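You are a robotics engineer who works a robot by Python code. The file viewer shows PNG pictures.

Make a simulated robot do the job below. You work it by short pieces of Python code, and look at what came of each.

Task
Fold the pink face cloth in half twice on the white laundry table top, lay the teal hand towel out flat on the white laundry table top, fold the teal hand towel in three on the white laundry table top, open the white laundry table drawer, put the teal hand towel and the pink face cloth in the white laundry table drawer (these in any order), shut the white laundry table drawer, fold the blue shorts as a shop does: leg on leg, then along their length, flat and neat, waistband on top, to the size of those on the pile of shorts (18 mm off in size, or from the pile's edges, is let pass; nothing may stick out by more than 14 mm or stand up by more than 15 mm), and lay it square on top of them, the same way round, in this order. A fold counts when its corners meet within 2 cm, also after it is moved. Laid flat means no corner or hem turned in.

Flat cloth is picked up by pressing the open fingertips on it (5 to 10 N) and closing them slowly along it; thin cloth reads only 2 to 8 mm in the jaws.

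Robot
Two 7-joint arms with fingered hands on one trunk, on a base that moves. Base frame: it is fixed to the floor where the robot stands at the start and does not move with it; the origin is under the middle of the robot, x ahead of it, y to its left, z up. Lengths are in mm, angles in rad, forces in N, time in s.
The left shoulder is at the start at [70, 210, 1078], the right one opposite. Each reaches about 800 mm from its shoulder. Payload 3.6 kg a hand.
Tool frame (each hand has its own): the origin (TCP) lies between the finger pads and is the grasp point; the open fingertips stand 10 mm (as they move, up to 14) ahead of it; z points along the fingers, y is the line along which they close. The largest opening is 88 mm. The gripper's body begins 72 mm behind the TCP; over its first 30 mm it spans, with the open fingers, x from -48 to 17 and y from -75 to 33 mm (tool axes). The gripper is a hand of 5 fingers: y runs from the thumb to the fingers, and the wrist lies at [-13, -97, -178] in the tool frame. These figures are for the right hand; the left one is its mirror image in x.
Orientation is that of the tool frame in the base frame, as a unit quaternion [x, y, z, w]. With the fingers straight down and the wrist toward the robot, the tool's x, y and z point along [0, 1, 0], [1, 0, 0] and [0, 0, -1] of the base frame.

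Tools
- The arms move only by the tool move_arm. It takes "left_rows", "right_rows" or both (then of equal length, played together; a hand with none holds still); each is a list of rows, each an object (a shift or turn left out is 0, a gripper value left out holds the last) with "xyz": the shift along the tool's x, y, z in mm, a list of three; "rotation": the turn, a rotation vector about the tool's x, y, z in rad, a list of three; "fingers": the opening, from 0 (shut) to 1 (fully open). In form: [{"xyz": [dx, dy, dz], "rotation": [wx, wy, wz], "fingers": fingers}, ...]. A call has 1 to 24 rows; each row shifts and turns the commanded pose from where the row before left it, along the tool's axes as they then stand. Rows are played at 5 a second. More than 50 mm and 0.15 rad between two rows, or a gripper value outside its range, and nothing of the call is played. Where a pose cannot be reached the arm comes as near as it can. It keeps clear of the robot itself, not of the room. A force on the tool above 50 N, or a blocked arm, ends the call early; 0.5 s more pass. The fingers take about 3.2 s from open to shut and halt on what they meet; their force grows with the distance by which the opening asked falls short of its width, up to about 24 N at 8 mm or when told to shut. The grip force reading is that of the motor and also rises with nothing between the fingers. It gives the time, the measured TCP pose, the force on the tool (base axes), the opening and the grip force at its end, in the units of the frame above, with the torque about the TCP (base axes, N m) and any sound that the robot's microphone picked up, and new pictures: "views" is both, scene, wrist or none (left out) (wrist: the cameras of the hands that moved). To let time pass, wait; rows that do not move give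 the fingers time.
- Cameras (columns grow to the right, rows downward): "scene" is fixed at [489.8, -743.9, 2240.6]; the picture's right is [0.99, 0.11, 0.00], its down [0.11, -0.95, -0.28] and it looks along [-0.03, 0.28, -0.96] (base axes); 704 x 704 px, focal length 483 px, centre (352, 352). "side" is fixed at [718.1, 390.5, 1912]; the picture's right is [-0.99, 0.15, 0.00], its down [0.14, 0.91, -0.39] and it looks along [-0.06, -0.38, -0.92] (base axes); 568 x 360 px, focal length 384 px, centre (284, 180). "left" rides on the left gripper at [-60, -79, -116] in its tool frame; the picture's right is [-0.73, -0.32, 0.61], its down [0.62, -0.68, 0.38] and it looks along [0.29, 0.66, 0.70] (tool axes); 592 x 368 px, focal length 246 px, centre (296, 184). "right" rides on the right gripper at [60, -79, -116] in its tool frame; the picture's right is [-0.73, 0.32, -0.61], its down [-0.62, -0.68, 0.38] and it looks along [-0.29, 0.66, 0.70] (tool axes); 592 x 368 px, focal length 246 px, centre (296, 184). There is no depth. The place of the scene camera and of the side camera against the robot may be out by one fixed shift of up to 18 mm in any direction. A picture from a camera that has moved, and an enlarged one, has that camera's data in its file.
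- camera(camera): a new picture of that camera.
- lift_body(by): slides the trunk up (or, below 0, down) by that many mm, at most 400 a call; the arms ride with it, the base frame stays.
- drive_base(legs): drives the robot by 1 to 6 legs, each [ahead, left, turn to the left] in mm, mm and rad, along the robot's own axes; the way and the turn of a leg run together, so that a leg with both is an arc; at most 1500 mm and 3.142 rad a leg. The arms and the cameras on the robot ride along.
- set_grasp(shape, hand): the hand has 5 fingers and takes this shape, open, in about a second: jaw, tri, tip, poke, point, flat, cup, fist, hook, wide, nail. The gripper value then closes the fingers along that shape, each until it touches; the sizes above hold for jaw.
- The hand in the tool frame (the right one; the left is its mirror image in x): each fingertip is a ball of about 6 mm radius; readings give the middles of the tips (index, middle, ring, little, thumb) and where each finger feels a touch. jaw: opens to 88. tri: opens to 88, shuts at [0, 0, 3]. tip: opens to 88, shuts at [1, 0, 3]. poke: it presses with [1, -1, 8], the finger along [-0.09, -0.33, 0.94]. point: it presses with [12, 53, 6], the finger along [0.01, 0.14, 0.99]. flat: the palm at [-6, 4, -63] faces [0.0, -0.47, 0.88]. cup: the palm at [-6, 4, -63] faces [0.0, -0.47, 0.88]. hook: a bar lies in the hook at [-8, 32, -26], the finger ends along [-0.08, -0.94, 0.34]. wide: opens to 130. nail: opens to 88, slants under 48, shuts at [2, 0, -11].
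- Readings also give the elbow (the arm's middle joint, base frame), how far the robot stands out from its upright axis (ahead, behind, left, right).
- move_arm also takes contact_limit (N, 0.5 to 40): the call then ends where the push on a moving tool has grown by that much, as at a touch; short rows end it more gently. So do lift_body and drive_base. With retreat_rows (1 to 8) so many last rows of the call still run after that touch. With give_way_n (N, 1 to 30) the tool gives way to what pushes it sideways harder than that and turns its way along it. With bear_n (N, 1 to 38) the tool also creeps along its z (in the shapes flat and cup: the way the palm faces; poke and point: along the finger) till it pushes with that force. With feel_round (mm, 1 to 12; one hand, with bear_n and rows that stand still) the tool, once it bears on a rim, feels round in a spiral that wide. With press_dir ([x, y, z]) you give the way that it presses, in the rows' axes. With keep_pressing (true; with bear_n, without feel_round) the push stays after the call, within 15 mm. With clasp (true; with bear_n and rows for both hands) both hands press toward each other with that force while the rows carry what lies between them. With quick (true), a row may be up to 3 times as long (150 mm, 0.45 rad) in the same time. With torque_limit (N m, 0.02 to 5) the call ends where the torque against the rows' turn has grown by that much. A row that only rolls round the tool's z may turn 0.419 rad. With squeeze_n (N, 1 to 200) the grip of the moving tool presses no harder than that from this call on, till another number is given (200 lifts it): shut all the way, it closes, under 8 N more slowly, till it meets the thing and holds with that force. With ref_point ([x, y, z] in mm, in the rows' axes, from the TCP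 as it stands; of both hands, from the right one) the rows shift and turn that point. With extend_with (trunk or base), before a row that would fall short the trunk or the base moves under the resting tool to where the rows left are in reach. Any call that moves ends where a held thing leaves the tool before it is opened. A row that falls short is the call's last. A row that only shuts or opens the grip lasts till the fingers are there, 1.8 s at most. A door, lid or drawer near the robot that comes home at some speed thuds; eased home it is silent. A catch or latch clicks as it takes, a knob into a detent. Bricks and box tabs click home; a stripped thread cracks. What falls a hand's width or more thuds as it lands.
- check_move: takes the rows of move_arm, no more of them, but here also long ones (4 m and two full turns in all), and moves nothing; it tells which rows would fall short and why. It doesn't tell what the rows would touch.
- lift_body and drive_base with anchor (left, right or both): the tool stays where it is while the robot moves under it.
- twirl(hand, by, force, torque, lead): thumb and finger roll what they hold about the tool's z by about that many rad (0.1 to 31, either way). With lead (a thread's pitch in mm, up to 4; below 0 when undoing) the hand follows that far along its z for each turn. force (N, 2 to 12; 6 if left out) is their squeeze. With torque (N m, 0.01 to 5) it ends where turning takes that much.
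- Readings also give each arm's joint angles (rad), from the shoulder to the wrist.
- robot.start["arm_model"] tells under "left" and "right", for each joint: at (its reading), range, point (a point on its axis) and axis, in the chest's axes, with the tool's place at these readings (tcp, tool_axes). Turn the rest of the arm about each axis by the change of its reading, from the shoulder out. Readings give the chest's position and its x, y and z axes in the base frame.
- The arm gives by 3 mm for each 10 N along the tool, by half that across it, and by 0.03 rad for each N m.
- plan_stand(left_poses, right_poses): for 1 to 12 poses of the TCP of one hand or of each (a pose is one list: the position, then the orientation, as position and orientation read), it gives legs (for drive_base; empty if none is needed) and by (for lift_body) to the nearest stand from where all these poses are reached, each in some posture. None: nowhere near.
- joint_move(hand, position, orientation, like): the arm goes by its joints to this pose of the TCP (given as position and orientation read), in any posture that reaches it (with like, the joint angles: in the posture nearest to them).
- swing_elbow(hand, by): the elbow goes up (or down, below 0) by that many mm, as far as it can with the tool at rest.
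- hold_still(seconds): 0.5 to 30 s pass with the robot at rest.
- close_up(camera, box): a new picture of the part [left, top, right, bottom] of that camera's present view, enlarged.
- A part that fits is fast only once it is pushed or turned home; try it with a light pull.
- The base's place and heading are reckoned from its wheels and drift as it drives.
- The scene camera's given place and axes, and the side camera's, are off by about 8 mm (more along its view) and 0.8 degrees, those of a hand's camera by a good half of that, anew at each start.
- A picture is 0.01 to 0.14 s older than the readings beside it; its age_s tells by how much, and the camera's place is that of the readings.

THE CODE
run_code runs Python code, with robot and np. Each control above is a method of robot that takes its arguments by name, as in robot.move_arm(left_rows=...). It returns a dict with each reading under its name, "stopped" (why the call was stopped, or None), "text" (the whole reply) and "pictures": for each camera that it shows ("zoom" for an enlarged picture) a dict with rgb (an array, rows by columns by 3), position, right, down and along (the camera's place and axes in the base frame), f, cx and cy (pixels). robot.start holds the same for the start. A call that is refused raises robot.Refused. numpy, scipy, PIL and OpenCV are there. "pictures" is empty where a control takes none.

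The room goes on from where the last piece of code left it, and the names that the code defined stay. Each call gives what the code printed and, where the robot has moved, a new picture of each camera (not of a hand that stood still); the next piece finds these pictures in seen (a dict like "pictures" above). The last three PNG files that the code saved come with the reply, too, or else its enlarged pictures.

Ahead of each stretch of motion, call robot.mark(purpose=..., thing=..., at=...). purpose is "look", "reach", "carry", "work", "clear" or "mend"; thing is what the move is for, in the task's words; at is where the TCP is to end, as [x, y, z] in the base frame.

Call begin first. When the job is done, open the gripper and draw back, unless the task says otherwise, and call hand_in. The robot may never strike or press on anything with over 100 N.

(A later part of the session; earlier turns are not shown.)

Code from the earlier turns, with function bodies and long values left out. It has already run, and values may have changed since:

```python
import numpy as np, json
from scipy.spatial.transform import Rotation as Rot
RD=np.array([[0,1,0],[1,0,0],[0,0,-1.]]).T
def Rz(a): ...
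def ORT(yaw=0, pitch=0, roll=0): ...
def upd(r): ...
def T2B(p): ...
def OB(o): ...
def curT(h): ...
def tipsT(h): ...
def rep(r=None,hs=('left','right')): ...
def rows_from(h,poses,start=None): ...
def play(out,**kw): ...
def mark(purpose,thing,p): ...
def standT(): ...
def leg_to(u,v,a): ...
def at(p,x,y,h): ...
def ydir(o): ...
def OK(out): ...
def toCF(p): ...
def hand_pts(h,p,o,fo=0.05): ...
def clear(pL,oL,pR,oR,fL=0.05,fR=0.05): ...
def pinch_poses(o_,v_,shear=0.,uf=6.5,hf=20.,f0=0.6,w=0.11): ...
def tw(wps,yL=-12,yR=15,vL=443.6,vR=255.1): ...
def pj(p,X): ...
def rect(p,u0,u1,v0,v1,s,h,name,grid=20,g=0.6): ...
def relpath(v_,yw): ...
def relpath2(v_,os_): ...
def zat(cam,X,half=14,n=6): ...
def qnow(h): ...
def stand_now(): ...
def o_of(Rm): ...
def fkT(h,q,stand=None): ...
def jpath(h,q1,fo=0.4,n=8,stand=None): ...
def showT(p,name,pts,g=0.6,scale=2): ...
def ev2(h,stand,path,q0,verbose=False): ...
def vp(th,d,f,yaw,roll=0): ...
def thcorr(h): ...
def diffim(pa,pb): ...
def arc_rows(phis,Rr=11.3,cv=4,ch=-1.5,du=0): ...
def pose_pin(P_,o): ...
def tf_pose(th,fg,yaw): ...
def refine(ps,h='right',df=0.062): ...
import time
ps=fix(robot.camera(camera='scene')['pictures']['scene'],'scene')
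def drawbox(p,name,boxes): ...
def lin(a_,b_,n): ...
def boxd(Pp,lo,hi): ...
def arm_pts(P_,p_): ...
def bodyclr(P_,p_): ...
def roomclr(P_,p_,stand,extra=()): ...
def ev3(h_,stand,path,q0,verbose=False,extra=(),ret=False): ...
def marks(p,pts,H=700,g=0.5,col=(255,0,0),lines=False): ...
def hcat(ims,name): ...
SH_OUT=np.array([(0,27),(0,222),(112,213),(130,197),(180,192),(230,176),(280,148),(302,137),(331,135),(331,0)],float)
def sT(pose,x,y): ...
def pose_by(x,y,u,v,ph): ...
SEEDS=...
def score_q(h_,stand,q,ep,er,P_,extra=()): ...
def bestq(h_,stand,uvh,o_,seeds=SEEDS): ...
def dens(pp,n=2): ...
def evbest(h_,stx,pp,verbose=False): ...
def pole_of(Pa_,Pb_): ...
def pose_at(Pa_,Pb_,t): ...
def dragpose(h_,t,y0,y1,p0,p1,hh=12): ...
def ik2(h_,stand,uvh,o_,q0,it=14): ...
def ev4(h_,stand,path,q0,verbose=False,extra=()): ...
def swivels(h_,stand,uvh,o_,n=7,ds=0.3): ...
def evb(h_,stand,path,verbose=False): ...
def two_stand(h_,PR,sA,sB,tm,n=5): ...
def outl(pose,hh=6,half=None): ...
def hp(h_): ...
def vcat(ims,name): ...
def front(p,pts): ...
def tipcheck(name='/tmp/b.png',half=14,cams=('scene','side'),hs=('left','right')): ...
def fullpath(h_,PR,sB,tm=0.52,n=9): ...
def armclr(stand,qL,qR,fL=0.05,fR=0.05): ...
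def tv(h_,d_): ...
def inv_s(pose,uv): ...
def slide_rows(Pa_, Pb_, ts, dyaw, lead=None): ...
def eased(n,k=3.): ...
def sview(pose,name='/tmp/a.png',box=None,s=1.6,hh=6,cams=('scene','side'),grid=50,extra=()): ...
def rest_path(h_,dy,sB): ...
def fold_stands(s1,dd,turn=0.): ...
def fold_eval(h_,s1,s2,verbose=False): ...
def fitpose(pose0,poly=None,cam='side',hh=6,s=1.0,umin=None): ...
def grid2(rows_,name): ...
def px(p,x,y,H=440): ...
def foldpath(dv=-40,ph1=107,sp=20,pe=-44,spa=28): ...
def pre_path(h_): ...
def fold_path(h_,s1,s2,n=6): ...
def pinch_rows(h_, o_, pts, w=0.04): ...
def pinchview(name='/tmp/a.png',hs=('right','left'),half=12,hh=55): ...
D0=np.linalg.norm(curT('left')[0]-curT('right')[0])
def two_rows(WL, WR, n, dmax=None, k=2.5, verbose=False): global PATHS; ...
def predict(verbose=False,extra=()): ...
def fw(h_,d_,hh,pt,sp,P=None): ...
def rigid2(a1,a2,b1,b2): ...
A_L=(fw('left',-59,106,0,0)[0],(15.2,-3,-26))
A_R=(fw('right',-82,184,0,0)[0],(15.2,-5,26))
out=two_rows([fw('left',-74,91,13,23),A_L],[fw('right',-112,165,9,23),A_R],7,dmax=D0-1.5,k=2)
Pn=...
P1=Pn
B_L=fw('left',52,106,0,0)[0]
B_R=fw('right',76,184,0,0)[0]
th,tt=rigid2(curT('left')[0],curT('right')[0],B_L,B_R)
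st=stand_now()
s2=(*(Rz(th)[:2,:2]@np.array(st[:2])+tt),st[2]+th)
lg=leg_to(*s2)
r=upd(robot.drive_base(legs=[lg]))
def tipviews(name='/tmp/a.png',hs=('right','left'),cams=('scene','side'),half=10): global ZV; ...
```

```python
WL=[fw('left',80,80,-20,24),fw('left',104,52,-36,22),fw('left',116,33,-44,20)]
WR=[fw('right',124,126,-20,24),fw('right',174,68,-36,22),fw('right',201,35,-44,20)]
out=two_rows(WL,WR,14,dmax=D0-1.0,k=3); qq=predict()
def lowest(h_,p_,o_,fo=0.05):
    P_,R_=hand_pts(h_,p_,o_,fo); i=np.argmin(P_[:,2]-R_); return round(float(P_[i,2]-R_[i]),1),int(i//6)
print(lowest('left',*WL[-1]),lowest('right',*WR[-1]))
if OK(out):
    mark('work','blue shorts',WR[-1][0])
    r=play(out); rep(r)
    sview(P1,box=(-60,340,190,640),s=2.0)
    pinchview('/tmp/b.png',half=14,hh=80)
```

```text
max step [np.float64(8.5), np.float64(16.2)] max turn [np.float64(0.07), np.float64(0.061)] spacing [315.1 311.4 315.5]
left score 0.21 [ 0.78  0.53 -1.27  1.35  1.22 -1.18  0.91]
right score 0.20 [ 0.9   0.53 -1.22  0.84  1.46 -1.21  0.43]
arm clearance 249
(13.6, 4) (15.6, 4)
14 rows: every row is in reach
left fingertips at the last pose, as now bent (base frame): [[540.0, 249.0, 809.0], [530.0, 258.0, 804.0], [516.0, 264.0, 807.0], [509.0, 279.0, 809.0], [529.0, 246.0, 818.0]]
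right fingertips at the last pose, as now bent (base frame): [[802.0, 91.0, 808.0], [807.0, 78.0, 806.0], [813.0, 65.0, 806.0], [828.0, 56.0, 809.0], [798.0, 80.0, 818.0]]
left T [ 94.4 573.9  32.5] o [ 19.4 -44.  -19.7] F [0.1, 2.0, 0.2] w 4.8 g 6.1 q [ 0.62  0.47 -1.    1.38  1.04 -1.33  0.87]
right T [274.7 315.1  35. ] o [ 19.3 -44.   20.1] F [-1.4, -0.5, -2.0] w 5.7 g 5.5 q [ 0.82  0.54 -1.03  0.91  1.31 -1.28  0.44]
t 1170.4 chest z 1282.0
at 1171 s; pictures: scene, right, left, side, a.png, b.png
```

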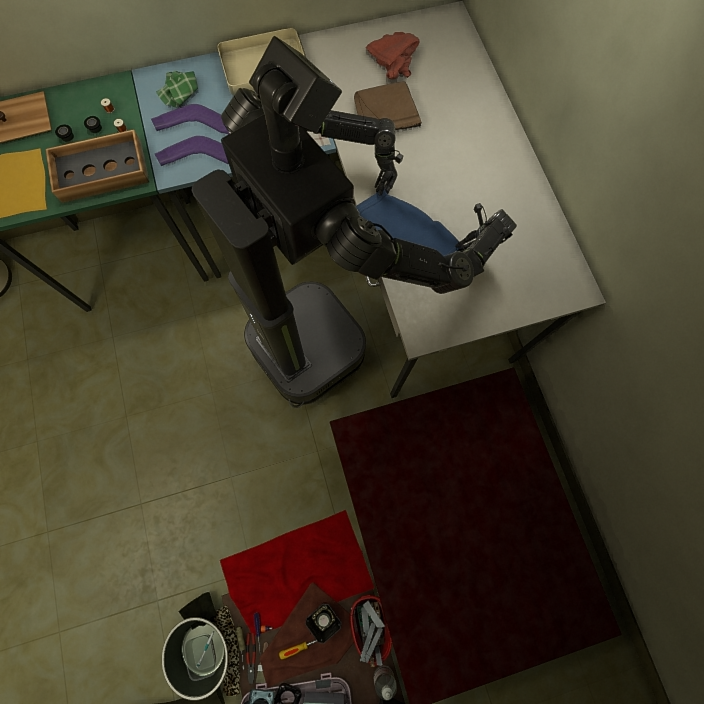

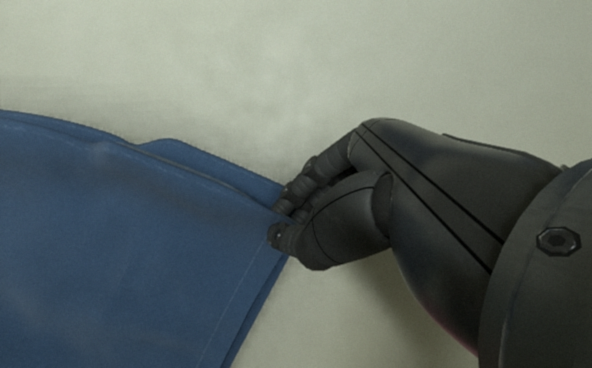

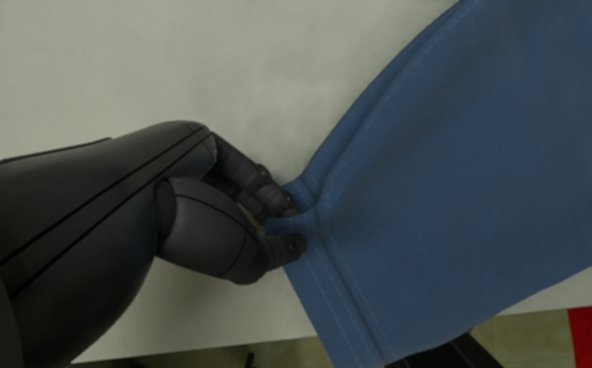

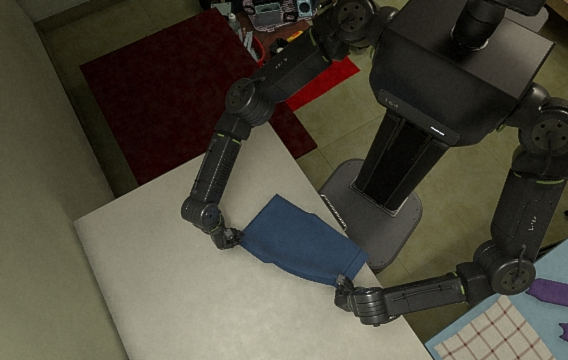

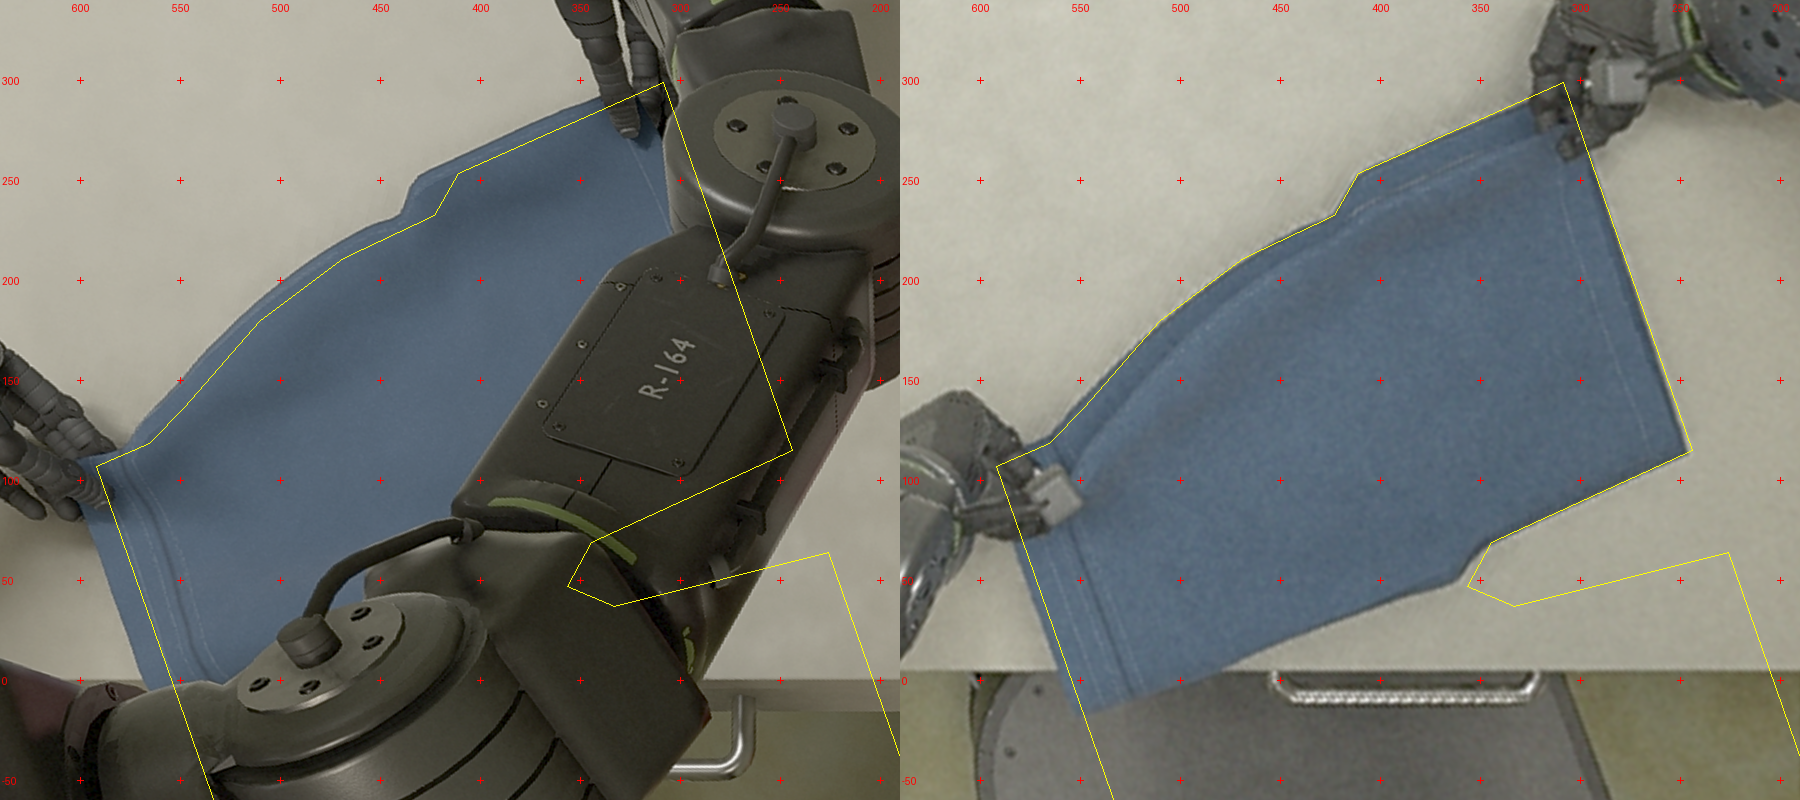

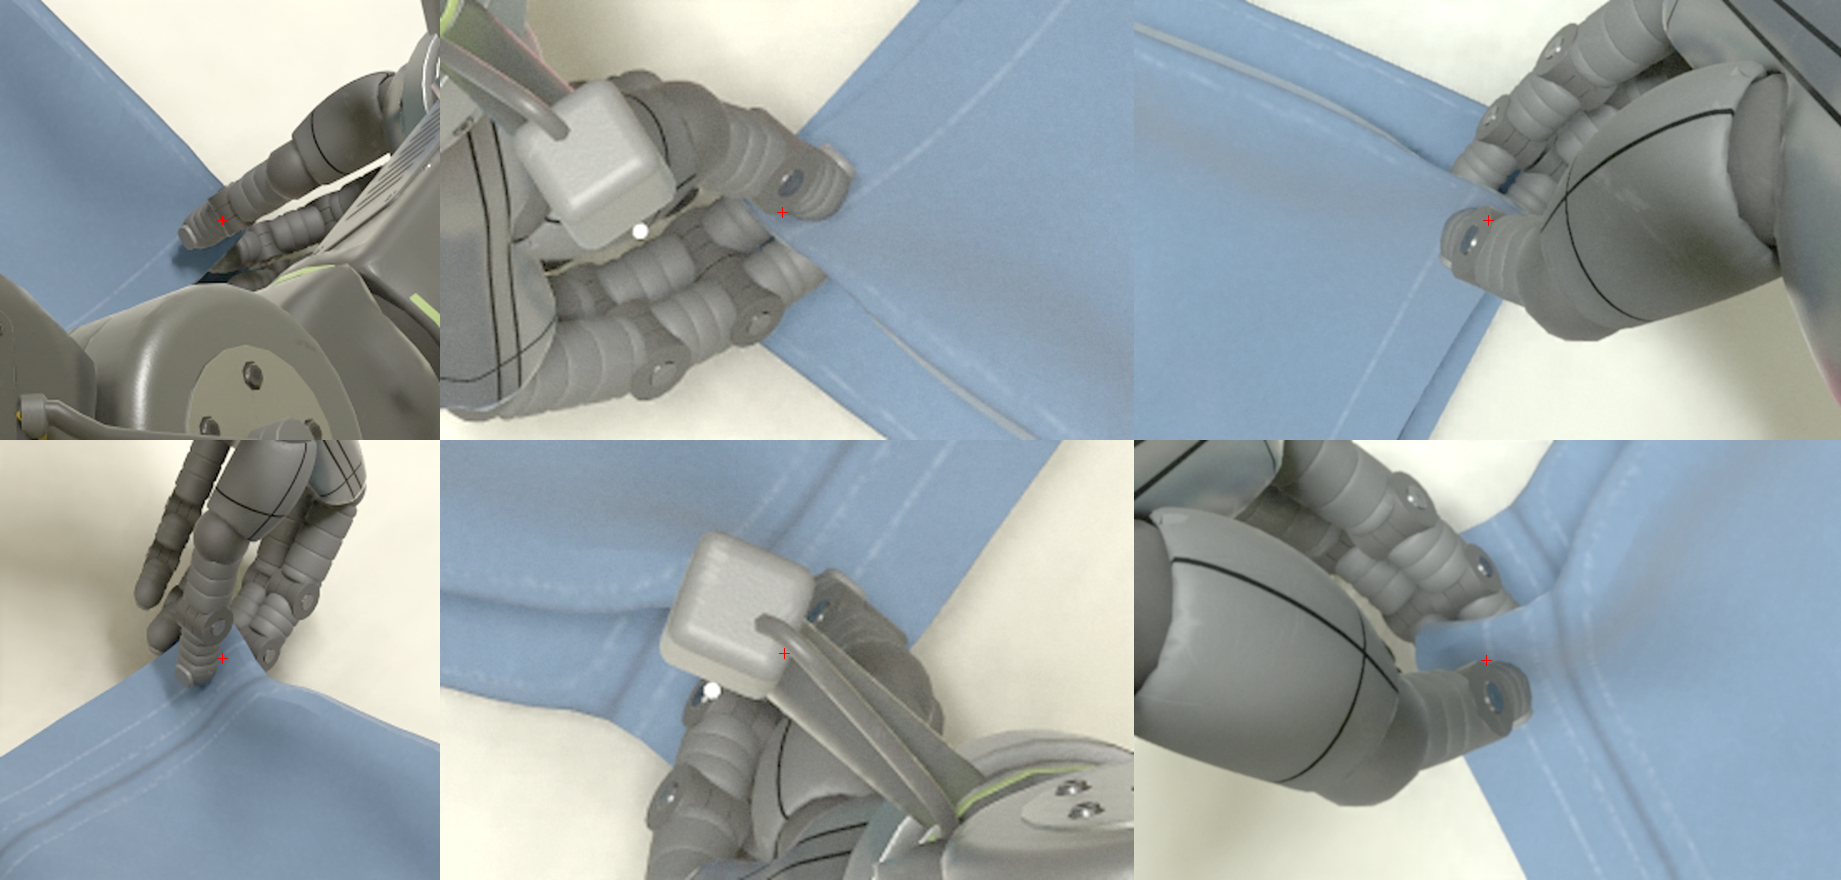

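```python
def release_neg(h_,d0,hh,sx,f1=0.3,w=0.06):
    p0_,o_=fw(h_,d0,hh,-44,20); p0_=np.array(p0_); nvec=np.r_[sT((0,0,P1[2]),0,-1),0]; wvec=np.r_[sT((0,0,P1[2]),1,0),0]; yv=ydir(o_)
    pc_=curT(h_)[0]; ps_=[((pc_+p0_)/2,o_,None),(p0_,o_,None)]
    for f_ in (0.12,0.18,0.24,f1): ps_.append((p0_-44*(f_-w)*yv,o_,f_))
    pb=ps_[-1][0]; ps_.append((pb,o_,None))
    for a_,b_,c_ in ((6,5,0),(14,13,0),(21,22,1),(26,31,6),(29,38,18),(30,42,32)): ps_.append((pb+a_*nvec+sx*b_*wvec+np.array([0,0,c_]),o_,None))
    return ps_
RL=release_neg('left',118.5,28.5,1); RR=release_neg('right',204,26.5,-1)
PATHS={'left':[(p_,o_) for p_,o_,f_ in RL],'right':[(p_,o_) for p_,o_,f_ in RR]}; predict()
out={'left_rows':rows_from('left',[(T2B(p_),OB(o_),f_) for p_,o_,f_ in RL]),'right_rows':rows_from('right',[(T2B(p_),OB(o_),f_) for p_,o_,f_ in RR])}
print([lowest('left',p_,o_,f_ or 0.06)[0] for p_,o_,f_ in RL[:6]],[lowest('right',p_,o_,f_ or 0.06)[0] for p_,o_,f_ in RR[:6]])
if OK(out):
    mark('clear','blue shorts',RR[-1][0])
    r=play(out); rep(r)
    sview(P1,box=(-60,340,190,640),s=2.0)
    vcat([marks(hp('left'),[],H=640),marks(hp('right'),[],H=640)],'/tmp/b.png')
```

```text
left score 0.17 [ 0.92  0.62 -1.35  1.34  1.39 -1.19  0.84]
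right score 0.17 [ 1.07  0.53 -1.44  0.67  1.7  -1.22  0.27]
arm clearance 249
[10.8, 8.8, 8.8, 8.8, 8.8, 8.8] [11.1, 6.8, 6.8, 6.8, 6.8, 6.8]
13 rows: every row is in reach
left fingertips at the last pose, as now bent (base frame): [[529.0, 296.0, 844.0], [519.0, 305.0, 839.0], [505.0, 311.0, 842.0], [498.0, 326.0, 844.0], [518.0, 294.0, 854.0]]
right fingertips at the last pose, as now bent (base frame): [[849.0, 76.0, 839.0], [854.0, 64.0, 837.0], [860.0, 50.0, 837.0], [875.0, 42.0, 840.0], [845.0, 66.0, 849.0]]
left T [102.2 622.1  68.1] o [ 19.6 -44.2 -20.2] F [0.6, 1.7, 0.9] w 25.2 g 0.0 q [ 0.86  0.63 -1.26  1.38  1.32 -1.23  0.86]
right T [312.6 283.3  65.3] o [ 19.4 -44.   19.8] F [-1.7, 0.2, -1.9] w 25.8 g 0.0 q [ 0.93  0.55 -1.08  0.76  1.4  -1.32  0.31]
t 1173.6 chest z 1282.0
at 1174 s; pictures: scene, right, left, side, a.png, b.png
```

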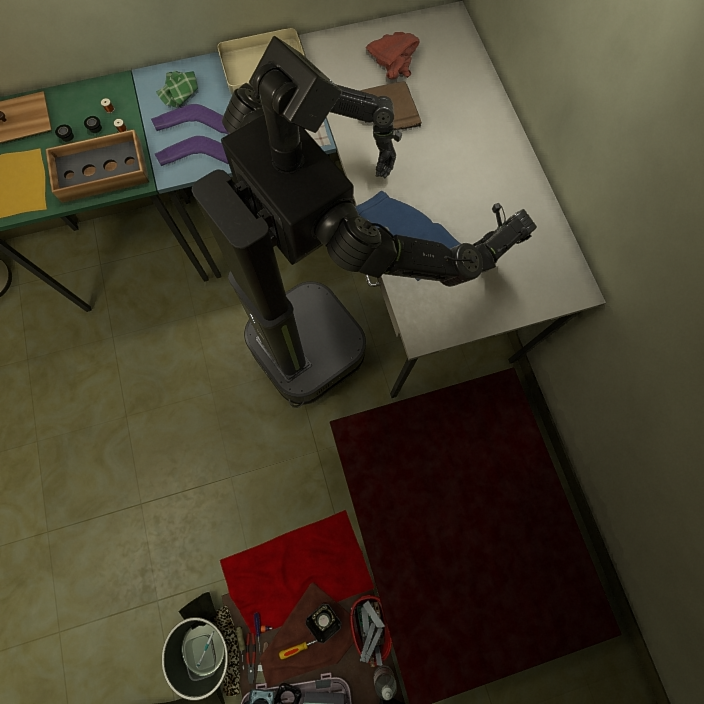

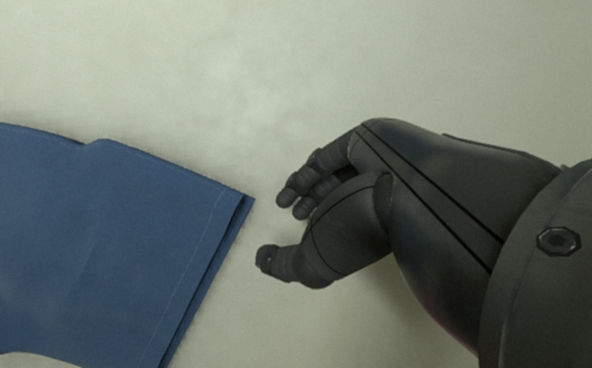

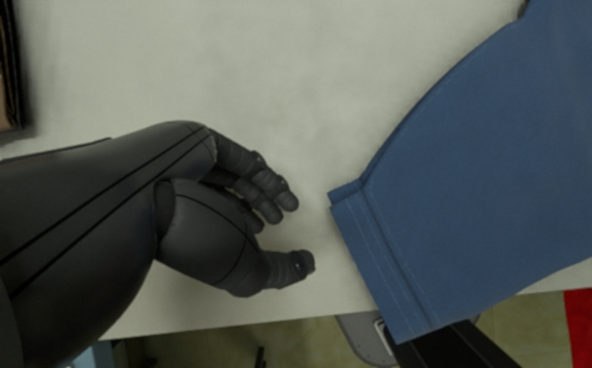

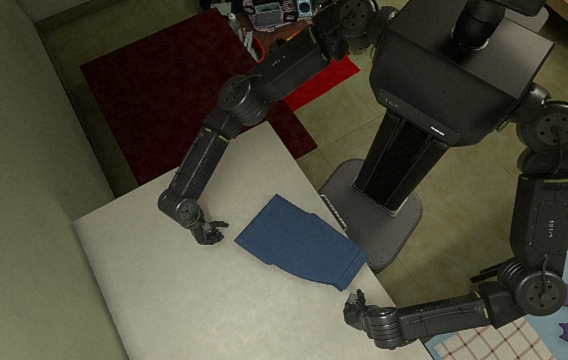

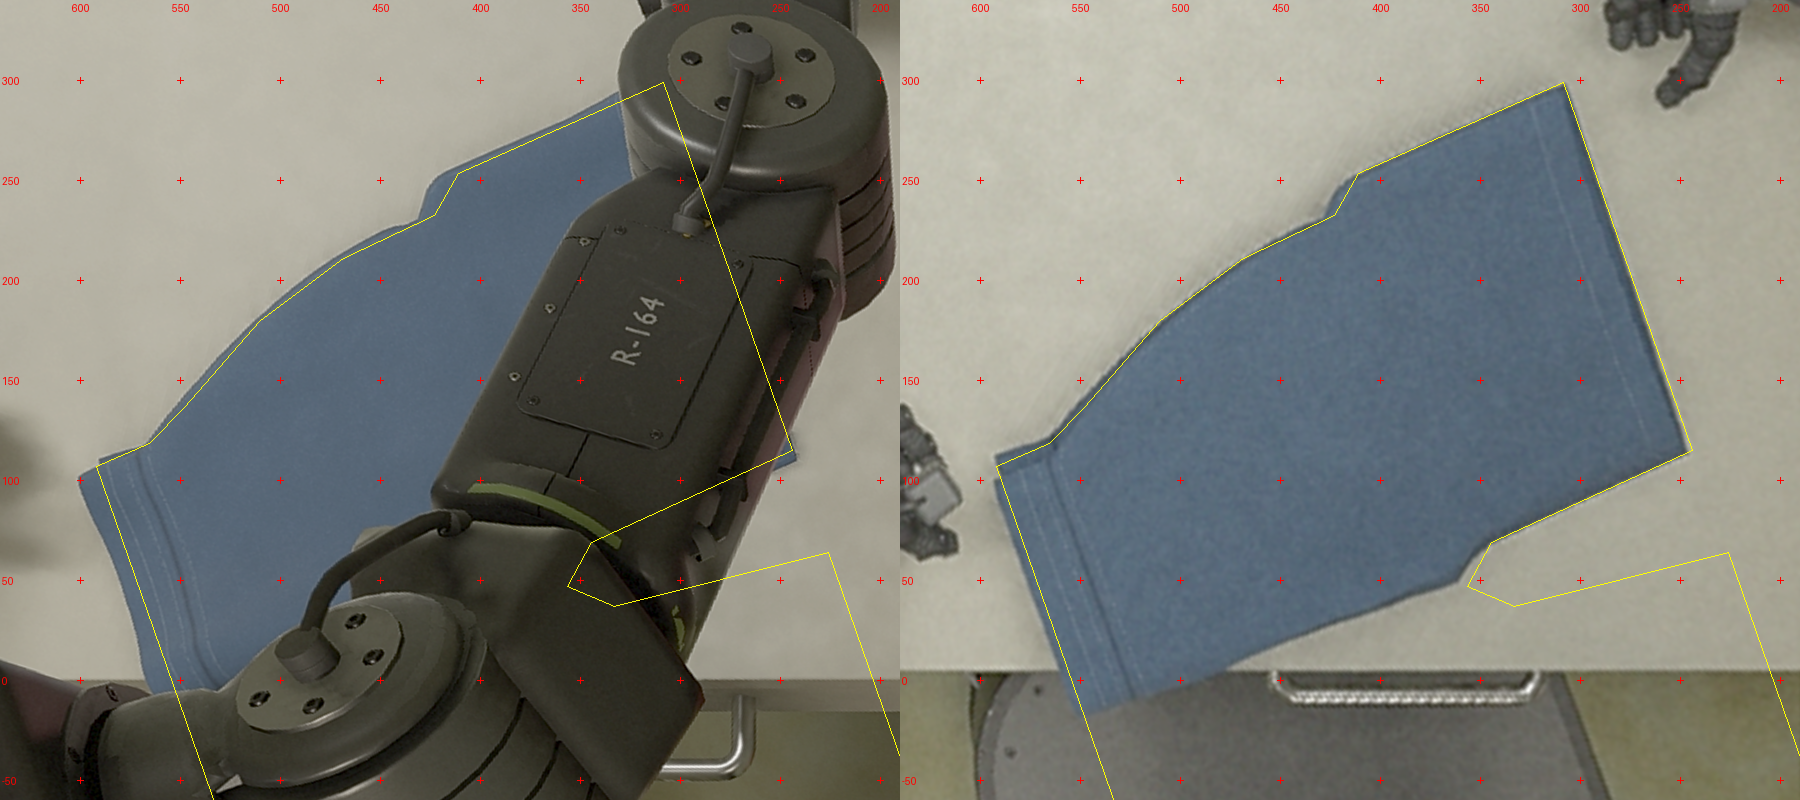

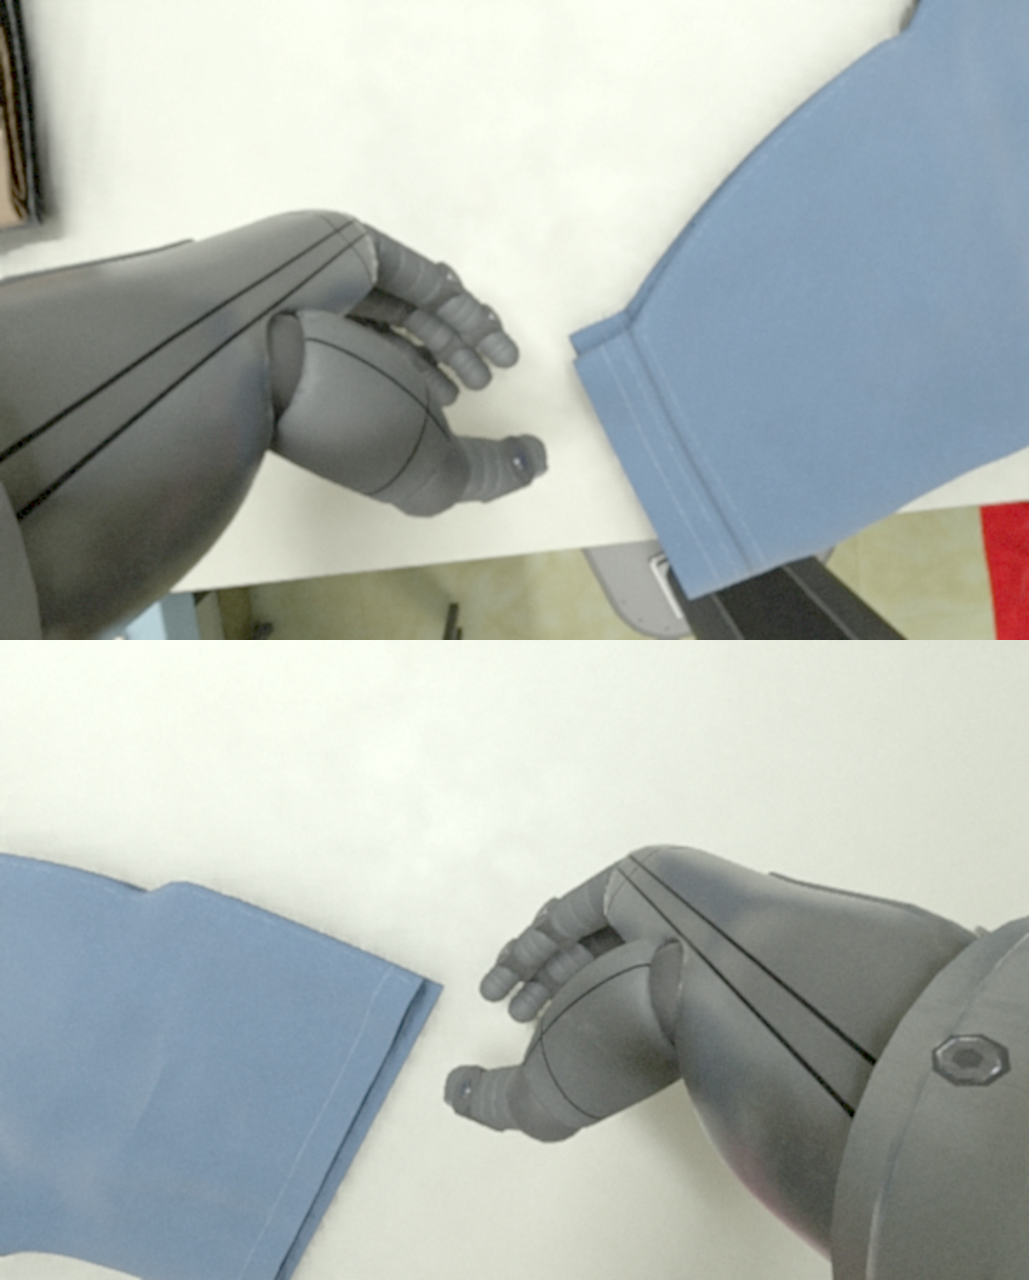

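```python
print('blue table leg foot',at(ps,330,248,-780),at(ps,328,205,-520), 'white leg',at(ps,394,396,-780))
def lay_path(h_,sp=25,uR=303,uL=208):
    u_=uR if h_=='right' else uL; sg=1 if h_=='right' else -1
    return [((u_,v_,hh),(90,pt,sg*sp)) for v_,hh,pt in [(820,385,5),(850,352,2),(930,310,0),(1010,235,3),(1015,200,8),(960,150,25),(890,95,45),(836,52,55),(790,60,55)]]
def stand_clear(s_):
    su,sv,sa=s_[:3]; col=np.array([(x,y) for x in (-200,-88) for y in (-110,110)]); cw=(Rz(sa)[:2,:2]@col.T).T+[su,sv]
    d_=np.abs(Rz(-sa)[:2,:2]@(np.array([-40,835])-[su,sv]))-160; 
    return round(-38-cw[:,0].max()),round(807-cw[:,1].max()),round(np.linalg.norm(np.maximum(d_,0))-90-20)
t0=time.time(); res=[]
for sz in (1200,1282,1360):
  for sa in (0.8,1.05,1.3):
    for su,sv in ((-230,480),(-160,420),(-160,500)):
        s_=(su,sv,sa,sz); cl=stand_clear(s_)
        if min(cl)<20: continue
        sc=[float(evb(h_,s_,dens(lay_path(h_),2))[0]) for h_ in ('left','right')]; res.append((min(sc),s_,np.round(sc,2),cl))
for x in sorted(res,key=lambda x:-x[0])[:12]: print(x)
print(time.time()-t0)
```

```text
blue table leg foot [ -36.8  850.4 -780. ] [ -16.7  931.1 -520. ] white leg [  41.    22.5 -780. ]
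(-2.0207189311795846, (-160, 500, 1.3, 1200), array([-2.02,  0.22]), (40, 362, 85))
(-2.0799165617929876, (-160, 420, 1.05, 1200), array([-2.08, -0.72]), (70, 409, 150))
(-2.1211185775831245, (-160, 420, 1.3, 1200), array([-2.12,  0.22]), (40, 442, 162))
(-4.08319963594999, (-160, 500, 1.05, 1200), array([-4.08,  0.22]), (70, 329, 80))
(-4.84902335951817, (-160, 420, 1.3, 1360), array([-4.85, -1.16]), (40, 442, 162))
(-9.0, (-230, 480, 0.8, 1200), array([-9., -9.]), (174, 313, 117))
(-9.0, (-160, 420, 0.8, 1200), array([-4.58, -9.  ]), (104, 373, 115))
(-9.0, (-160, 500, 0.8, 1200), array([-9., -9.]), (104, 293, 54))
(-9.0, (-230, 480, 1.05, 1200), array([-1.96, -9.  ]), (140, 349, 132))
(-9.0, (-230, 480, 1.3, 1200), array([-9.  ,  0.19]), (110, 382, 123))
(-9.0, (-230, 480, 0.8, 1282), array([-9.  , -1.98]), (174, 313, 117))
(-9.0, (-160, 420, 0.8, 1282), array([-9.  , -2.24]), (104, 373, 115))
14.85607123374939
at 1174 s; pictures: none, as the robot has not moved
```

```python
rep(); print(standT())
for s_ in ((-160,500,1.3,1200),(-160,420,1.05,1200),(-160,420,1.3,1360),(-230,480,1.3,1200)):
    print(s_)
    for h_ in ('left','right'):
        print('  ',h_,[round(float(bestq(h_,s_,*w_)[0]),2) for w_ in lay_path(h_)])
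evb('left',(-160,500,1.3,1200),lay_path('left'),True)
```

```text
left T [102.2 622.1  68.1] o [ 19.6 -44.2 -20.2] F [0.6, 1.7, 0.9] w 25.2 g 0.0 q [ 0.86  0.63 -1.26  1.38  1.32 -1.23  0.86]
right T [312.6 283.3  65.3] o [ 19.4 -44.   19.8] F [-1.7, 0.2, -1.9] w 25.8 g 0.0 q [ 0.93  0.55 -1.08  0.76  1.4  -1.32  0.31]
t 1173.6 chest z 1282.0
[-282.96   338.477    0.359]
(-160, 500, 1.3, 1200)
   left [-0.07, 0.06, 0.14, 0.16, 0.16, 0.06, -0.44, -2.0, -2.07]
   right [0.35, 0.4, 0.35, 0.46, 0.58, 0.9, 0.79, 0.22, 0.21]
(-160, 420, 1.05, 1200)
   left [0.18, 0.19, 0.22, 0.28, 0.28, 0.15, -0.13, -0.31, -0.34]
   right [0.29, 0.29, 0.24, -0.57, -0.53, 0.42, 0.6, 0.22, 0.35]
(-160, 420, 1.3, 1360)
   left [0.1, 0.14, 0.13, -0.57, -2.33, -1.89, -1.47, -4.35, -4.56]
   right [0.66, 0.62, 0.51, -0.28, -0.48, -0.07, -0.42, -1.09, -0.58]
(-230, 480, 1.3, 1200)
   left [-2.47, -2.13, -2.18, -2.31, -2.19, -3.23, -3.07, -4.5, -4.14]
   right [0.26, 0.19, 0.23, 0.27, 0.35, 0.72, 0.55, 0.22, 0.21]
l [208 820 385] [ 90   5 -25] s -0.09 err 0 body 1 room 455 [ 2.36 -0.39 -1.8   1.45  1.52 -1.22  2.32] el [265.  67. 189.]
l [208 850 352] [ 90   2 -25] s 0.05 err 0 body 15 room 426 [ 2.21 -0.35 -1.83  1.43  1.43 -1.19  2.3 ] el [295.  77. 161.]
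l [208 930 310] [ 90   0 -25] s 0.11 err 0 body 37 room 386 [ 2.   -0.29 -1.9   1.29  1.32 -1.1   2.15] el [331.  95. 112.]
l [ 208 1010  235] [ 90   3 -25] s 0.11 err 0 body 56 room 308 [ 1.76 -0.29 -1.99  1.05  1.13 -0.97  2.05] el [350.  95.  42.]
l [ 208 1015  200] [ 90   8 -25] s 0.10 err 0 body 57 room 266 [ 1.65 -0.3  -2.    1.05  0.91 -0.99  2.13] el [352.  92.  12.]
l [208 960 150] [ 90  25 -25] s 0.01 err 0 body 49 room 188 [ 1.49 -0.39 -2.11  1.18  0.46 -1.28  2.43] el [339.  69. -35.]
l [208 890  95] [ 90  45 -25] s -1.02 err 33 body 22 room 74 [ 1.   -0.4  -2.07  1.02 -0.24 -1.41  2.31] el [ 290.   66. -158.]
l [208 836  52] [ 90  55 -25] s -1.94 err 80 body -30 room -23 [ 0.51 -0.4  -1.77  0.68 -1.04 -1.41  2.22] el [ 194.   64. -240.]
l [208 790  60] [ 90  55 -25] s -1.97 err 80 body -30 room -21 [ 0.27 -0.4  -1.52  0.75 -1.44 -1.41  2.11] el [ 143.   63. -260.]
at 1174 s; pictures: none, as the robot has not moved
```

```python
def o2(Rm):
    e_=Rot.from_matrix(Rm@RD.T).as_euler('ZYX',degrees=True); return (float(e_[0]),float(-e_[1]),float(e_[2]))
def ocl(nrm,theta,roll,bend):
    # hand holding a cloth edge: cloth runs from the pinch toward heading nrm, theta deg up from straight down; roll = in-plane skew; bend = lag about the hand's own x
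    base=ORT(nrm,theta,roll); Dl=ORT(0,0,0).T@ORT(0,-bend,0); return o2(base@Dl)
print(np.round(ocl(90,89.9,-52,38),1),np.round(ocl(90,0,-52,0),1),np.round(ocl(90,89.9,8,38),1))
LAY=[(820,385,0,-8),(850,352,0,-6),(925,310,-5,-10),(995,240,0,-12),(1005,200,10,-10),(955,150,35,8),(890,95,65,24),(836,52,89,38),(795,58,89,38)]
def lay_path(h_,rl,uR=303,uL=208):
    return [((uR if h_=='right' else uL,v_,hh),ocl(90,th_,rl,b_)) for v_,hh,th_,b_ in LAY]
def stand_clear(s_):
    su,sv,sa=s_[:3]; col=np.array([(x,y) for x in (-200,-88) for y in (-110,110)]); cw=(Rz(sa)[:2,:2]@col.T).T+[su,sv]
    d_=np.abs(Rz(-sa)[:2,:2]@(np.array([-37,850])-[su,sv]))-152
    return round(-38-cw[:,0].max()),round(807-cw[:,1].max()),round(np.linalg.norm(np.maximum(d_,0))-103-20)
t0=time.time(); res=[]
for sz in (1150,1230):
  for sa in (0.55,0.75,0.95):
    for su,sv in ((-190,480),(-120,480),(-120,420)):
        s_=(su,sv,sa,sz); cl=stand_clear(s_)
        if min(cl)<20: continue
        sc=[float(evb('left',s_,dens(lay_path('left',rl),2))[0]) for rl in (-40,-55)]+[float(evb('right',s_,dens(lay_path('right',rl),2))[0]) for rl in (0,15)]
        res.append((round(min(max(sc[:2]),max(sc[2:])),2),s_,np.round(sc,2),cl))
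for x in sorted(res,key=lambda x:-x[0]): print(x)
print(time.time()-t0)
```

```text
[38.1 51.9 -0.1] [ 90.  -0. -52.] [98.  51.9  0. ]
(-0.95, (-120, 420, 0.95, 1150), array([-0.95, -9.  ,  0.47,  0.38]), (44, 395, 125))
(-1.33, (-120, 420, 0.75, 1150), array([-1.33, -9.  , -0.14, -0.49]), (71, 366, 105))
(-1.97, (-120, 420, 0.55, 1150), array([-1.45, -9.  , -9.  , -1.97]), (100, 339, 100))
(-9.0, (-190, 480, 0.55, 1150), array([-9.  , -9.  , -0.72, -9.  ]), (170, 279, 68))
(-9.0, (-120, 480, 0.55, 1150), array([-9.  , -9.  ,  0.11, -9.  ]), (100, 279, 41))
(-9.0, (-190, 480, 0.75, 1150), array([-9.  , -9.  ,  0.28, -0.26]), (141, 306, 90))
(-9.0, (-120, 480, 0.75, 1150), array([-9.  , -9.  ,  0.51,  0.47]), (71, 306, 50))
(-9.0, (-190, 480, 0.95, 1150), array([-9.  , -9.  ,  0.38,  0.26]), (114, 335, 115))
(-9.0, (-120, 480, 0.95, 1150), array([-9.  , -9.  ,  0.43,  0.5 ]), (44, 335, 74))
(-9.0, (-190, 480, 0.55, 1230), array([-9.  , -9.  , -1.04, -9.  ]), (170, 279, 68))
(-9.0, (-120, 480, 0.55, 1230), array([-9.  , -9.  ,  0.08, -1.22]), (100, 279, 41))
(-9.0, (-120, 420, 0.55, 1230), array([-9.  , -9.  , -2.56, -9.  ]), (100, 339, 100))
(-9.0, (-190, 480, 0.75, 1230), array([-9.  , -9.  ,  0.24, -9.  ]), (141, 306, 90))
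(-9.0, (-120, 480, 0.75, 1230), array([-9.  , -9.  ,  0.53,  0.4 ]), (71, 306, 50))
(-9.0, (-120, 420, 0.75, 1230), array([-9.  , -9.  , -0.16, -0.81]), (71, 366, 105))
(-9.0, (-190, 480, 0.95, 1230), array([-9.  , -9.  ,  0.56,  0.36]), (114, 335, 115))
(-9.0, (-120, 480, 0.95, 1230), array([-9.  , -9.  ,  0.54,  0.5 ]), (44, 335, 74))
(-9.0, (-120, 420, 0.95, 1230), array([-9.  , -9.  ,  0.52,  0.3 ]), (44, 395, 125))
12.95108675956726
at 1174 s; pictures: none, as the robot has not moved
```

```python
SEEDS.append(np.array([1.9,0.4,-1.6,1.8,0.8,-1.0,1.8])); SEEDS.append(np.array([1.0,0.2,-1.5,1.6,-0.3,-1.0,2.0]))
for s3 in ((-150,480,0.75),(-150,470,0.95),(-200,500,0.85)):
  print(s3,stand_clear(s3))
  for sz in (1200,1280,1360):
    s_=s3+(sz,)
    for rl in (-35,-50):
        print('  ',sz,'L',rl,[round(float(bestq('left',s_,*w_)[0]),2) for w_ in lay_path('left',rl)])
    print('  ',sz,'R',10,[round(float(bestq('right',s_,*w_)[0]),2) for w_ in lay_path('right',10)])
```

```text
(-150, 480, 0.75) (101, 306, 65)
   1200 L -35 [0.08, 0.05, 0.02, -0.11, 0.09, 0.28, 0.31, 0.22, 0.13]
   1200 L -50 [-1.03, -0.83, -0.36, 0.09, 0.32, 0.51, 0.59, 0.54, 0.45]
   1200 R 10 [0.4, 0.41, 0.43, 0.37, 0.38, 0.68, 0.84, 0.66, 0.76]
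   1280 L -35 [-0.33, -0.12, -0.13, 0.06, 0.26, 0.4, 0.34, 0.17, 0.09]
   1280 L -50 [-0.76, -0.36, -0.12, 0.29, 0.45, 0.63, 0.61, 0.47, 0.39]
   1280 R 10 [0.52, 0.52, 0.53, 0.24, 0.12, 0.42, 0.49, 0.32, 0.55]
   1360 L -35 [-0.77, -0.34, -0.1, 0.24, 0.37, 0.44, 0.25, -0.11, -0.15]
   1360 L -50 [-0.22, -0.04, 0.15, 0.44, 0.46, 0.54, 0.47, 0.2, 0.17]
   1360 R 10 [0.64, 0.62, 0.61, -0.17, -0.45, -0.23, -0.31, -0.84, -0.44]
(-150, 470, 0.95) (74, 345, 100)
   1200 L -35 [0.11, 0.1, 0.09, 0.02, 0.14, 0.27, 0.18, 0.08, 0.02]
   1200 L -50 [-0.26, 0.0, -0.15, 0.16, 0.32, 0.53, 0.51, 0.38, 0.31]
   1200 R 10 [0.38, 0.41, 0.45, 0.65, 0.7, 0.91, 1.02, 0.66, 0.76]
   1280 L -35 [0.03, 0.0, 0.01, 0.09, 0.25, 0.31, 0.16, -0.02, -0.06]
   1280 L -50 [-0.76, -0.41, -0.03, 0.29, 0.37, 0.42, 0.4, 0.25, 0.21]
   1280 R 10 [0.51, 0.53, 0.56, 0.61, 0.54, 0.7, 0.72, 0.56, 0.65]
   1360 L -35 [-0.2, -0.18, -0.15, 0.28, 0.31, 0.22, -0.01, -0.43, -0.45]
   1360 L -50 [-0.19, -0.09, 0.18, 0.32, 0.23, 0.28, 0.19, -0.17, -0.13]
   1360 R 10 [0.66, 0.67, 0.67, 0.41, 0.2, 0.33, 0.16, -0.42, -0.06]
(-200, 500, 0.85) (137, 301, 96)
   1200 L -35 [0.1, 0.09, 0.07, 0.0, 0.06, 0.17, 0.04, -0.08, -0.15]
   1200 L -50 [-0.44, -0.25, -0.18, 0.11, 0.28, 0.42, 0.37, 0.23, 0.14]
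   1200 R 10 [0.35, 0.37, 0.4, 0.48, 0.48, 0.72, 0.83, 0.66, 0.76]
   1280 L -35 [0.04, 0.01, 0.0, 0.09, 0.21, 0.19, 0.02, -0.22, -0.27]
   1280 L -50 [-1.0, -0.41, -0.17, 0.25, 0.27, 0.33, 0.28, 0.09, 0.03]
   1280 R 10 [0.48, 0.5, 0.51, 0.37, 0.27, 0.47, 0.48, 0.24, 0.47]
   1360 L -35 [-0.26, -0.12, -0.18, 0.19, 0.24, 0.14, -0.15, -0.83, -0.8]
   1360 L -50 [-0.36, -0.22, 0.08, 0.23, 0.18, 0.21, 0.05, -0.32, -0.4]
   1360 R 10 [0.62, 0.61, 0.6, 0.04, -0.32, -0.13, -0.33, -0.89, -0.59]
at 1174 s; pictures: none, as the robot has not moved
```

```python
s_=(-140,465,0.85,1240); print(stand_clear(s_))
for X in ((208,840,365),(208,925,310)):
  for rl in (-30,-40,-50):
    line=''
    for th_,b_ in ((0,10),(0,-8),(0,-25),(0,-40),(15,-10),(30,0),(30,-15)):
        s1_,q_=bestq('left',s_,X,ocl(90,th_,rl,b_)); line+=' %d/%d: %.2f'%(th_,b_,s1_)
    print(X,rl,line)
for rl,th_,b_ in ((-40,0,-8),(-40,0,-35),(-50,30,0)):
    for q_ in swivels('left',s_,(208,840,365),ocl(90,th_,rl,b_))[::2]: ev4('left',s_,[((208,840,365),ocl(90,th_,rl,b_))],q_,True)
    print()
```

```text
(77, 336, 84)
(208, 840, 365) -30  0/10: 0.19 0/-8: 0.07 0/-25: -0.09 0/-40: -0.52 15/-10: 0.00 30/0: 0.00 30/-15: -0.40
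(208, 840, 365) -40  0/10: 0.13 0/-8: 0.00 0/-25: -1.13 0/-40: -0.81 15/-10: -0.42 30/0: -0.38 30/-15: -0.30
(208, 840, 365) -50  0/10: 0.04 0/-8: -1.01 0/-25: -0.48 0/-40: -0.47 15/-10: -0.34 30/0: -0.05 30/-15: -0.16
(208, 925, 310) -30  0/10: 0.20 0/-8: 0.02 0/-25: 0.00 0/-40: -0.38 15/-10: -0.12 30/0: -0.22 30/-15: -0.16
(208, 925, 310) -40  0/10: 0.19 0/-8: -0.15 0/-25: -0.33 0/-40: -0.36 15/-10: -0.06 30/0: 0.11 30/-15: -0.02
(208, 925, 310) -50  0/10: 0.19 0/-8: -0.13 0/-25: -0.25 0/-40: -0.32 15/-10: 0.03 30/0: 0.27 30/-15: 0.12


l [208 840 365] [ 90.  30. -50.] s -0.21 err 0 body -11 room 166 [ 0.26 -0.24 -0.65  2.19 -0.79 -1.26  1.13] el [ 165.  119. -278.]
l [208 840 365] [ 90.  30. -50.] s -0.20 err 0 body -10 room 165 [ 0.27 -0.23 -0.66  2.19 -0.78 -1.27  1.14] el [ 168.  123. -278.]
at 1174 s; pictures: none, as the robot has not moved
```

```python
LAYP=[(830,385),(855,352),(925,310),(995,240),(1005,200),(955,150),(890,95),(836,52),(795,58)]
LAYO={'left':[(0,22),(0,22),(-5,15),(0,12),(10,12),(35,20),(65,30),(89,38),(89,38)],'right':[(0,0),(0,0),(-5,-6),(0,-10),(10,-8),(35,8),(65,24),(89,38),(89,38)]}
def lay_path(h_,rl,uR=303,uL=208):
    return [((uR if h_=='right' else uL,v_,hh),ocl(90,th_,rl,b_)) for (v_,hh),(th_,b_) in zip(LAYP,LAYO[h_])]
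t0=time.time(); res=[]
for sz in (1200,1250):
  for sa in (0.7,0.85):
    for su,sv in ((-170,480),(-130,450),(-130,485)):
        s_=(su,sv,sa,sz); cl=stand_clear(s_)
        sc=[float(evb('left',s_,dens(lay_path('left',rl),2))[0]) for rl in (-36,-46)]+[float(evb('right',s_,dens(lay_path('right',rl),2))[0]) for rl in (12,)]
        res.append((round(min(max(sc[:2]),max(sc[2:])),2),s_,np.round(sc,2),cl))
for x in sorted(res,key=lambda x:-x[0]): print(x)
s_=sorted(res,key=lambda x:-x[0])[0][1]
a_=evb('left',s_,dens(lay_path('left',-42),2)); b_=evb('right',s_,dens(lay_path('right',12),2))
ev4('left',s_,lay_path('left',-42),a_[1][0],True); ev4('right',s_,lay_path('right',12),b_[1][0],True)
print([armclr(s_,x,y) for x,y in zip(a_[1],b_[1])][::2])
print([clear(*x,*y,0.1,0.1) for x,y in zip(lay_path('left',-42),lay_path('right',12))])
```

```text
(0.15, (-130, 450, 0.85, 1250), array([-0.27,  0.15,  0.25]), (67, 351, 91))
(0.1, (-130, 450, 0.85, 1200), array([-1.03,  0.1 ,  0.35]), (67, 351, 91))
(0.1, (-170, 480, 0.85, 1250), array([-0.86,  0.1 ,  0.31]), (107, 321, 91))
(0.08, (-130, 485, 0.85, 1250), array([-1.18,  0.08,  0.48]), (67, 316, 62))
(0.03, (-170, 480, 0.85, 1200), array([-3.51,  0.03,  0.36]), (107, 321, 91))
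(0.02, (-130, 485, 0.7, 1250), array([-1.94,  0.02,  0.2 ]), (88, 295, 45))
(0.01, (-130, 485, 0.85, 1200), array([-4.46,  0.01,  0.5 ]), (67, 316, 62))
(-0.3, (-130, 485, 0.7, 1200), array([-5.2 , -0.3 ,  0.32]), (88, 295, 45))
(-0.37, (-170, 480, 0.7, 1200), array([-4.66, -0.26, -0.37]), (128, 300, 70))
(-9.0, (-130, 450, 0.7, 1200), array([-1.83,  0.04, -9.  ]), (88, 330, 77))
(-9.0, (-170, 480, 0.7, 1250), array([-2.28,  0.03, -9.  ]), (128, 300, 70))
(-9.0, (-130, 450, 0.7, 1250), array([-0.72,  0.11, -9.  ]), (88, 330, 77))
l [208 830 385] [ 75. -16. -44.] s 0.21 err 0 body 139 room 430 [ 1.7   0.65 -1.53  2.08  1.06 -1.2   2.36] el [326. 373.  35.]
l [208 855 352] [ 75. -16. -44.] s 0.30 err 0 body 143 room 414 [ 1.64  0.69 -1.57  2.04  1.   -1.12  2.31] el [321. 383.  17.]
l [208 925 310] [ 80. -16. -44.] s 0.41 err 0 body 147 room 372 [ 1.56  0.74 -1.62  1.88  0.94 -1.    2.24] el [313. 395.  -4.]
l [208 995 240] [ 82.  -9. -43.] s 0.57 err 0 body 145 room 299 [ 1.43  0.73 -1.68  1.68  0.72 -0.84  2.21] el [313. 392. -36.]
l [ 208 1005  200] [ 82.   1. -41.] s 0.56 err 0 body 141 room 251 [ 1.34  0.69 -1.72  1.66  0.4  -0.85  2.33] el [314. 384. -62.]
l [208 955 150] [ 76.  19. -36.] s 0.34 err 0 body 130 room 185 [ 1.19  0.6  -1.8   1.72 -0.1  -1.07  2.43] el [ 314.  360. -105.]
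l [208 890  95] [ 65.  39. -21.] s 0.08 err 0 body 103 room 108 [ 0.96  0.43 -1.85  1.62 -0.52 -1.33  2.27] el [ 302.  312. -171.]
l [208 836  52] [49. 51. -1.] s 0.05 err 0 body 67 room 44 [ 0.63  0.28 -1.66  1.4  -0.96 -1.37  2.  ] el [ 245.  265. -245.]
l [208 795  58] [49. 51. -1.] s 0.13 err 0 body 54 room 50 [ 0.42  0.23 -1.44  1.45 -1.15 -1.29  1.84] el [ 196.  250. -276.]
r [303 830 385] [90. -0. 12.] s 0.35 err 0 body 141 room 271 [ 1.7   0.66 -1.5   1.52  1.75 -1.06  0.21] el [ 324. -377.   37.]
r [303 855 352] [90. -0. 12.] s 0.41 err 0 body 136 room 277 [ 1.65  0.59 -1.52  1.44  1.72 -1.    0.18] el [ 337. -358.   22.]
r [303 925 310] [89.  1. 12.] s 0.48 err 0 body 115 room 298 [ 1.56  0.35 -1.53  1.1   1.72 -0.94  0.07] el [ 365. -290.    0.]
r [303 995 240] [88. 10. 12.] s 0.29 err 0 body 91 room 300 [ 1.39  0.11 -1.45  0.69  1.76 -0.73 -0.24] el [ 371. -216.  -51.]
r [ 303 1005  200] [88. 18. 12.] s 0.25 err 0 body 86 room 262 [ 1.26  0.1  -1.35  0.65  1.81 -0.57 -0.46] el [ 363. -213.  -88.]
r [303 955 150] [92. 27. 11.] s 0.57 err 0 body 98 room 196 [ 1.02  0.32 -1.24  0.97  1.87 -0.4  -0.71] el [ 329. -281. -147.]
r [303 890  95] [96. 41.  7.] s 0.68 err 0 body 84 room 112 [ 0.59  0.35 -0.75  1.08  2.12 -0.5  -1.49] el [ 250. -297. -233.]
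r [303 836  52] [102.  51.   0.] s 0.58 err 0 body 72 room 45 [ 0.37  0.28 -0.45  1.    2.28 -0.75 -1.99] el [ 201. -283. -268.]
r [303 795  58] [102.  51.   0.] s 0.57 err 0 body 87 room 51 [ 0.25  0.38 -0.43  1.18  2.3  -0.73 -1.94] el [ 166. -314. -273.]
[66, 66, 67, 67, 67, 66, 65, 64, 64]
[(65.3, 0, 0), (65.3, 0, 0), (66.3, 0, 0), (66.8, 0, 0), (66.7, 0, 0), (65.2, 0, 0), (63.8, 0, 0), (62.8, 0, 0), (62.8, 0, 0)]
at 1174 s; pictures: none, as the robot has not moved
```

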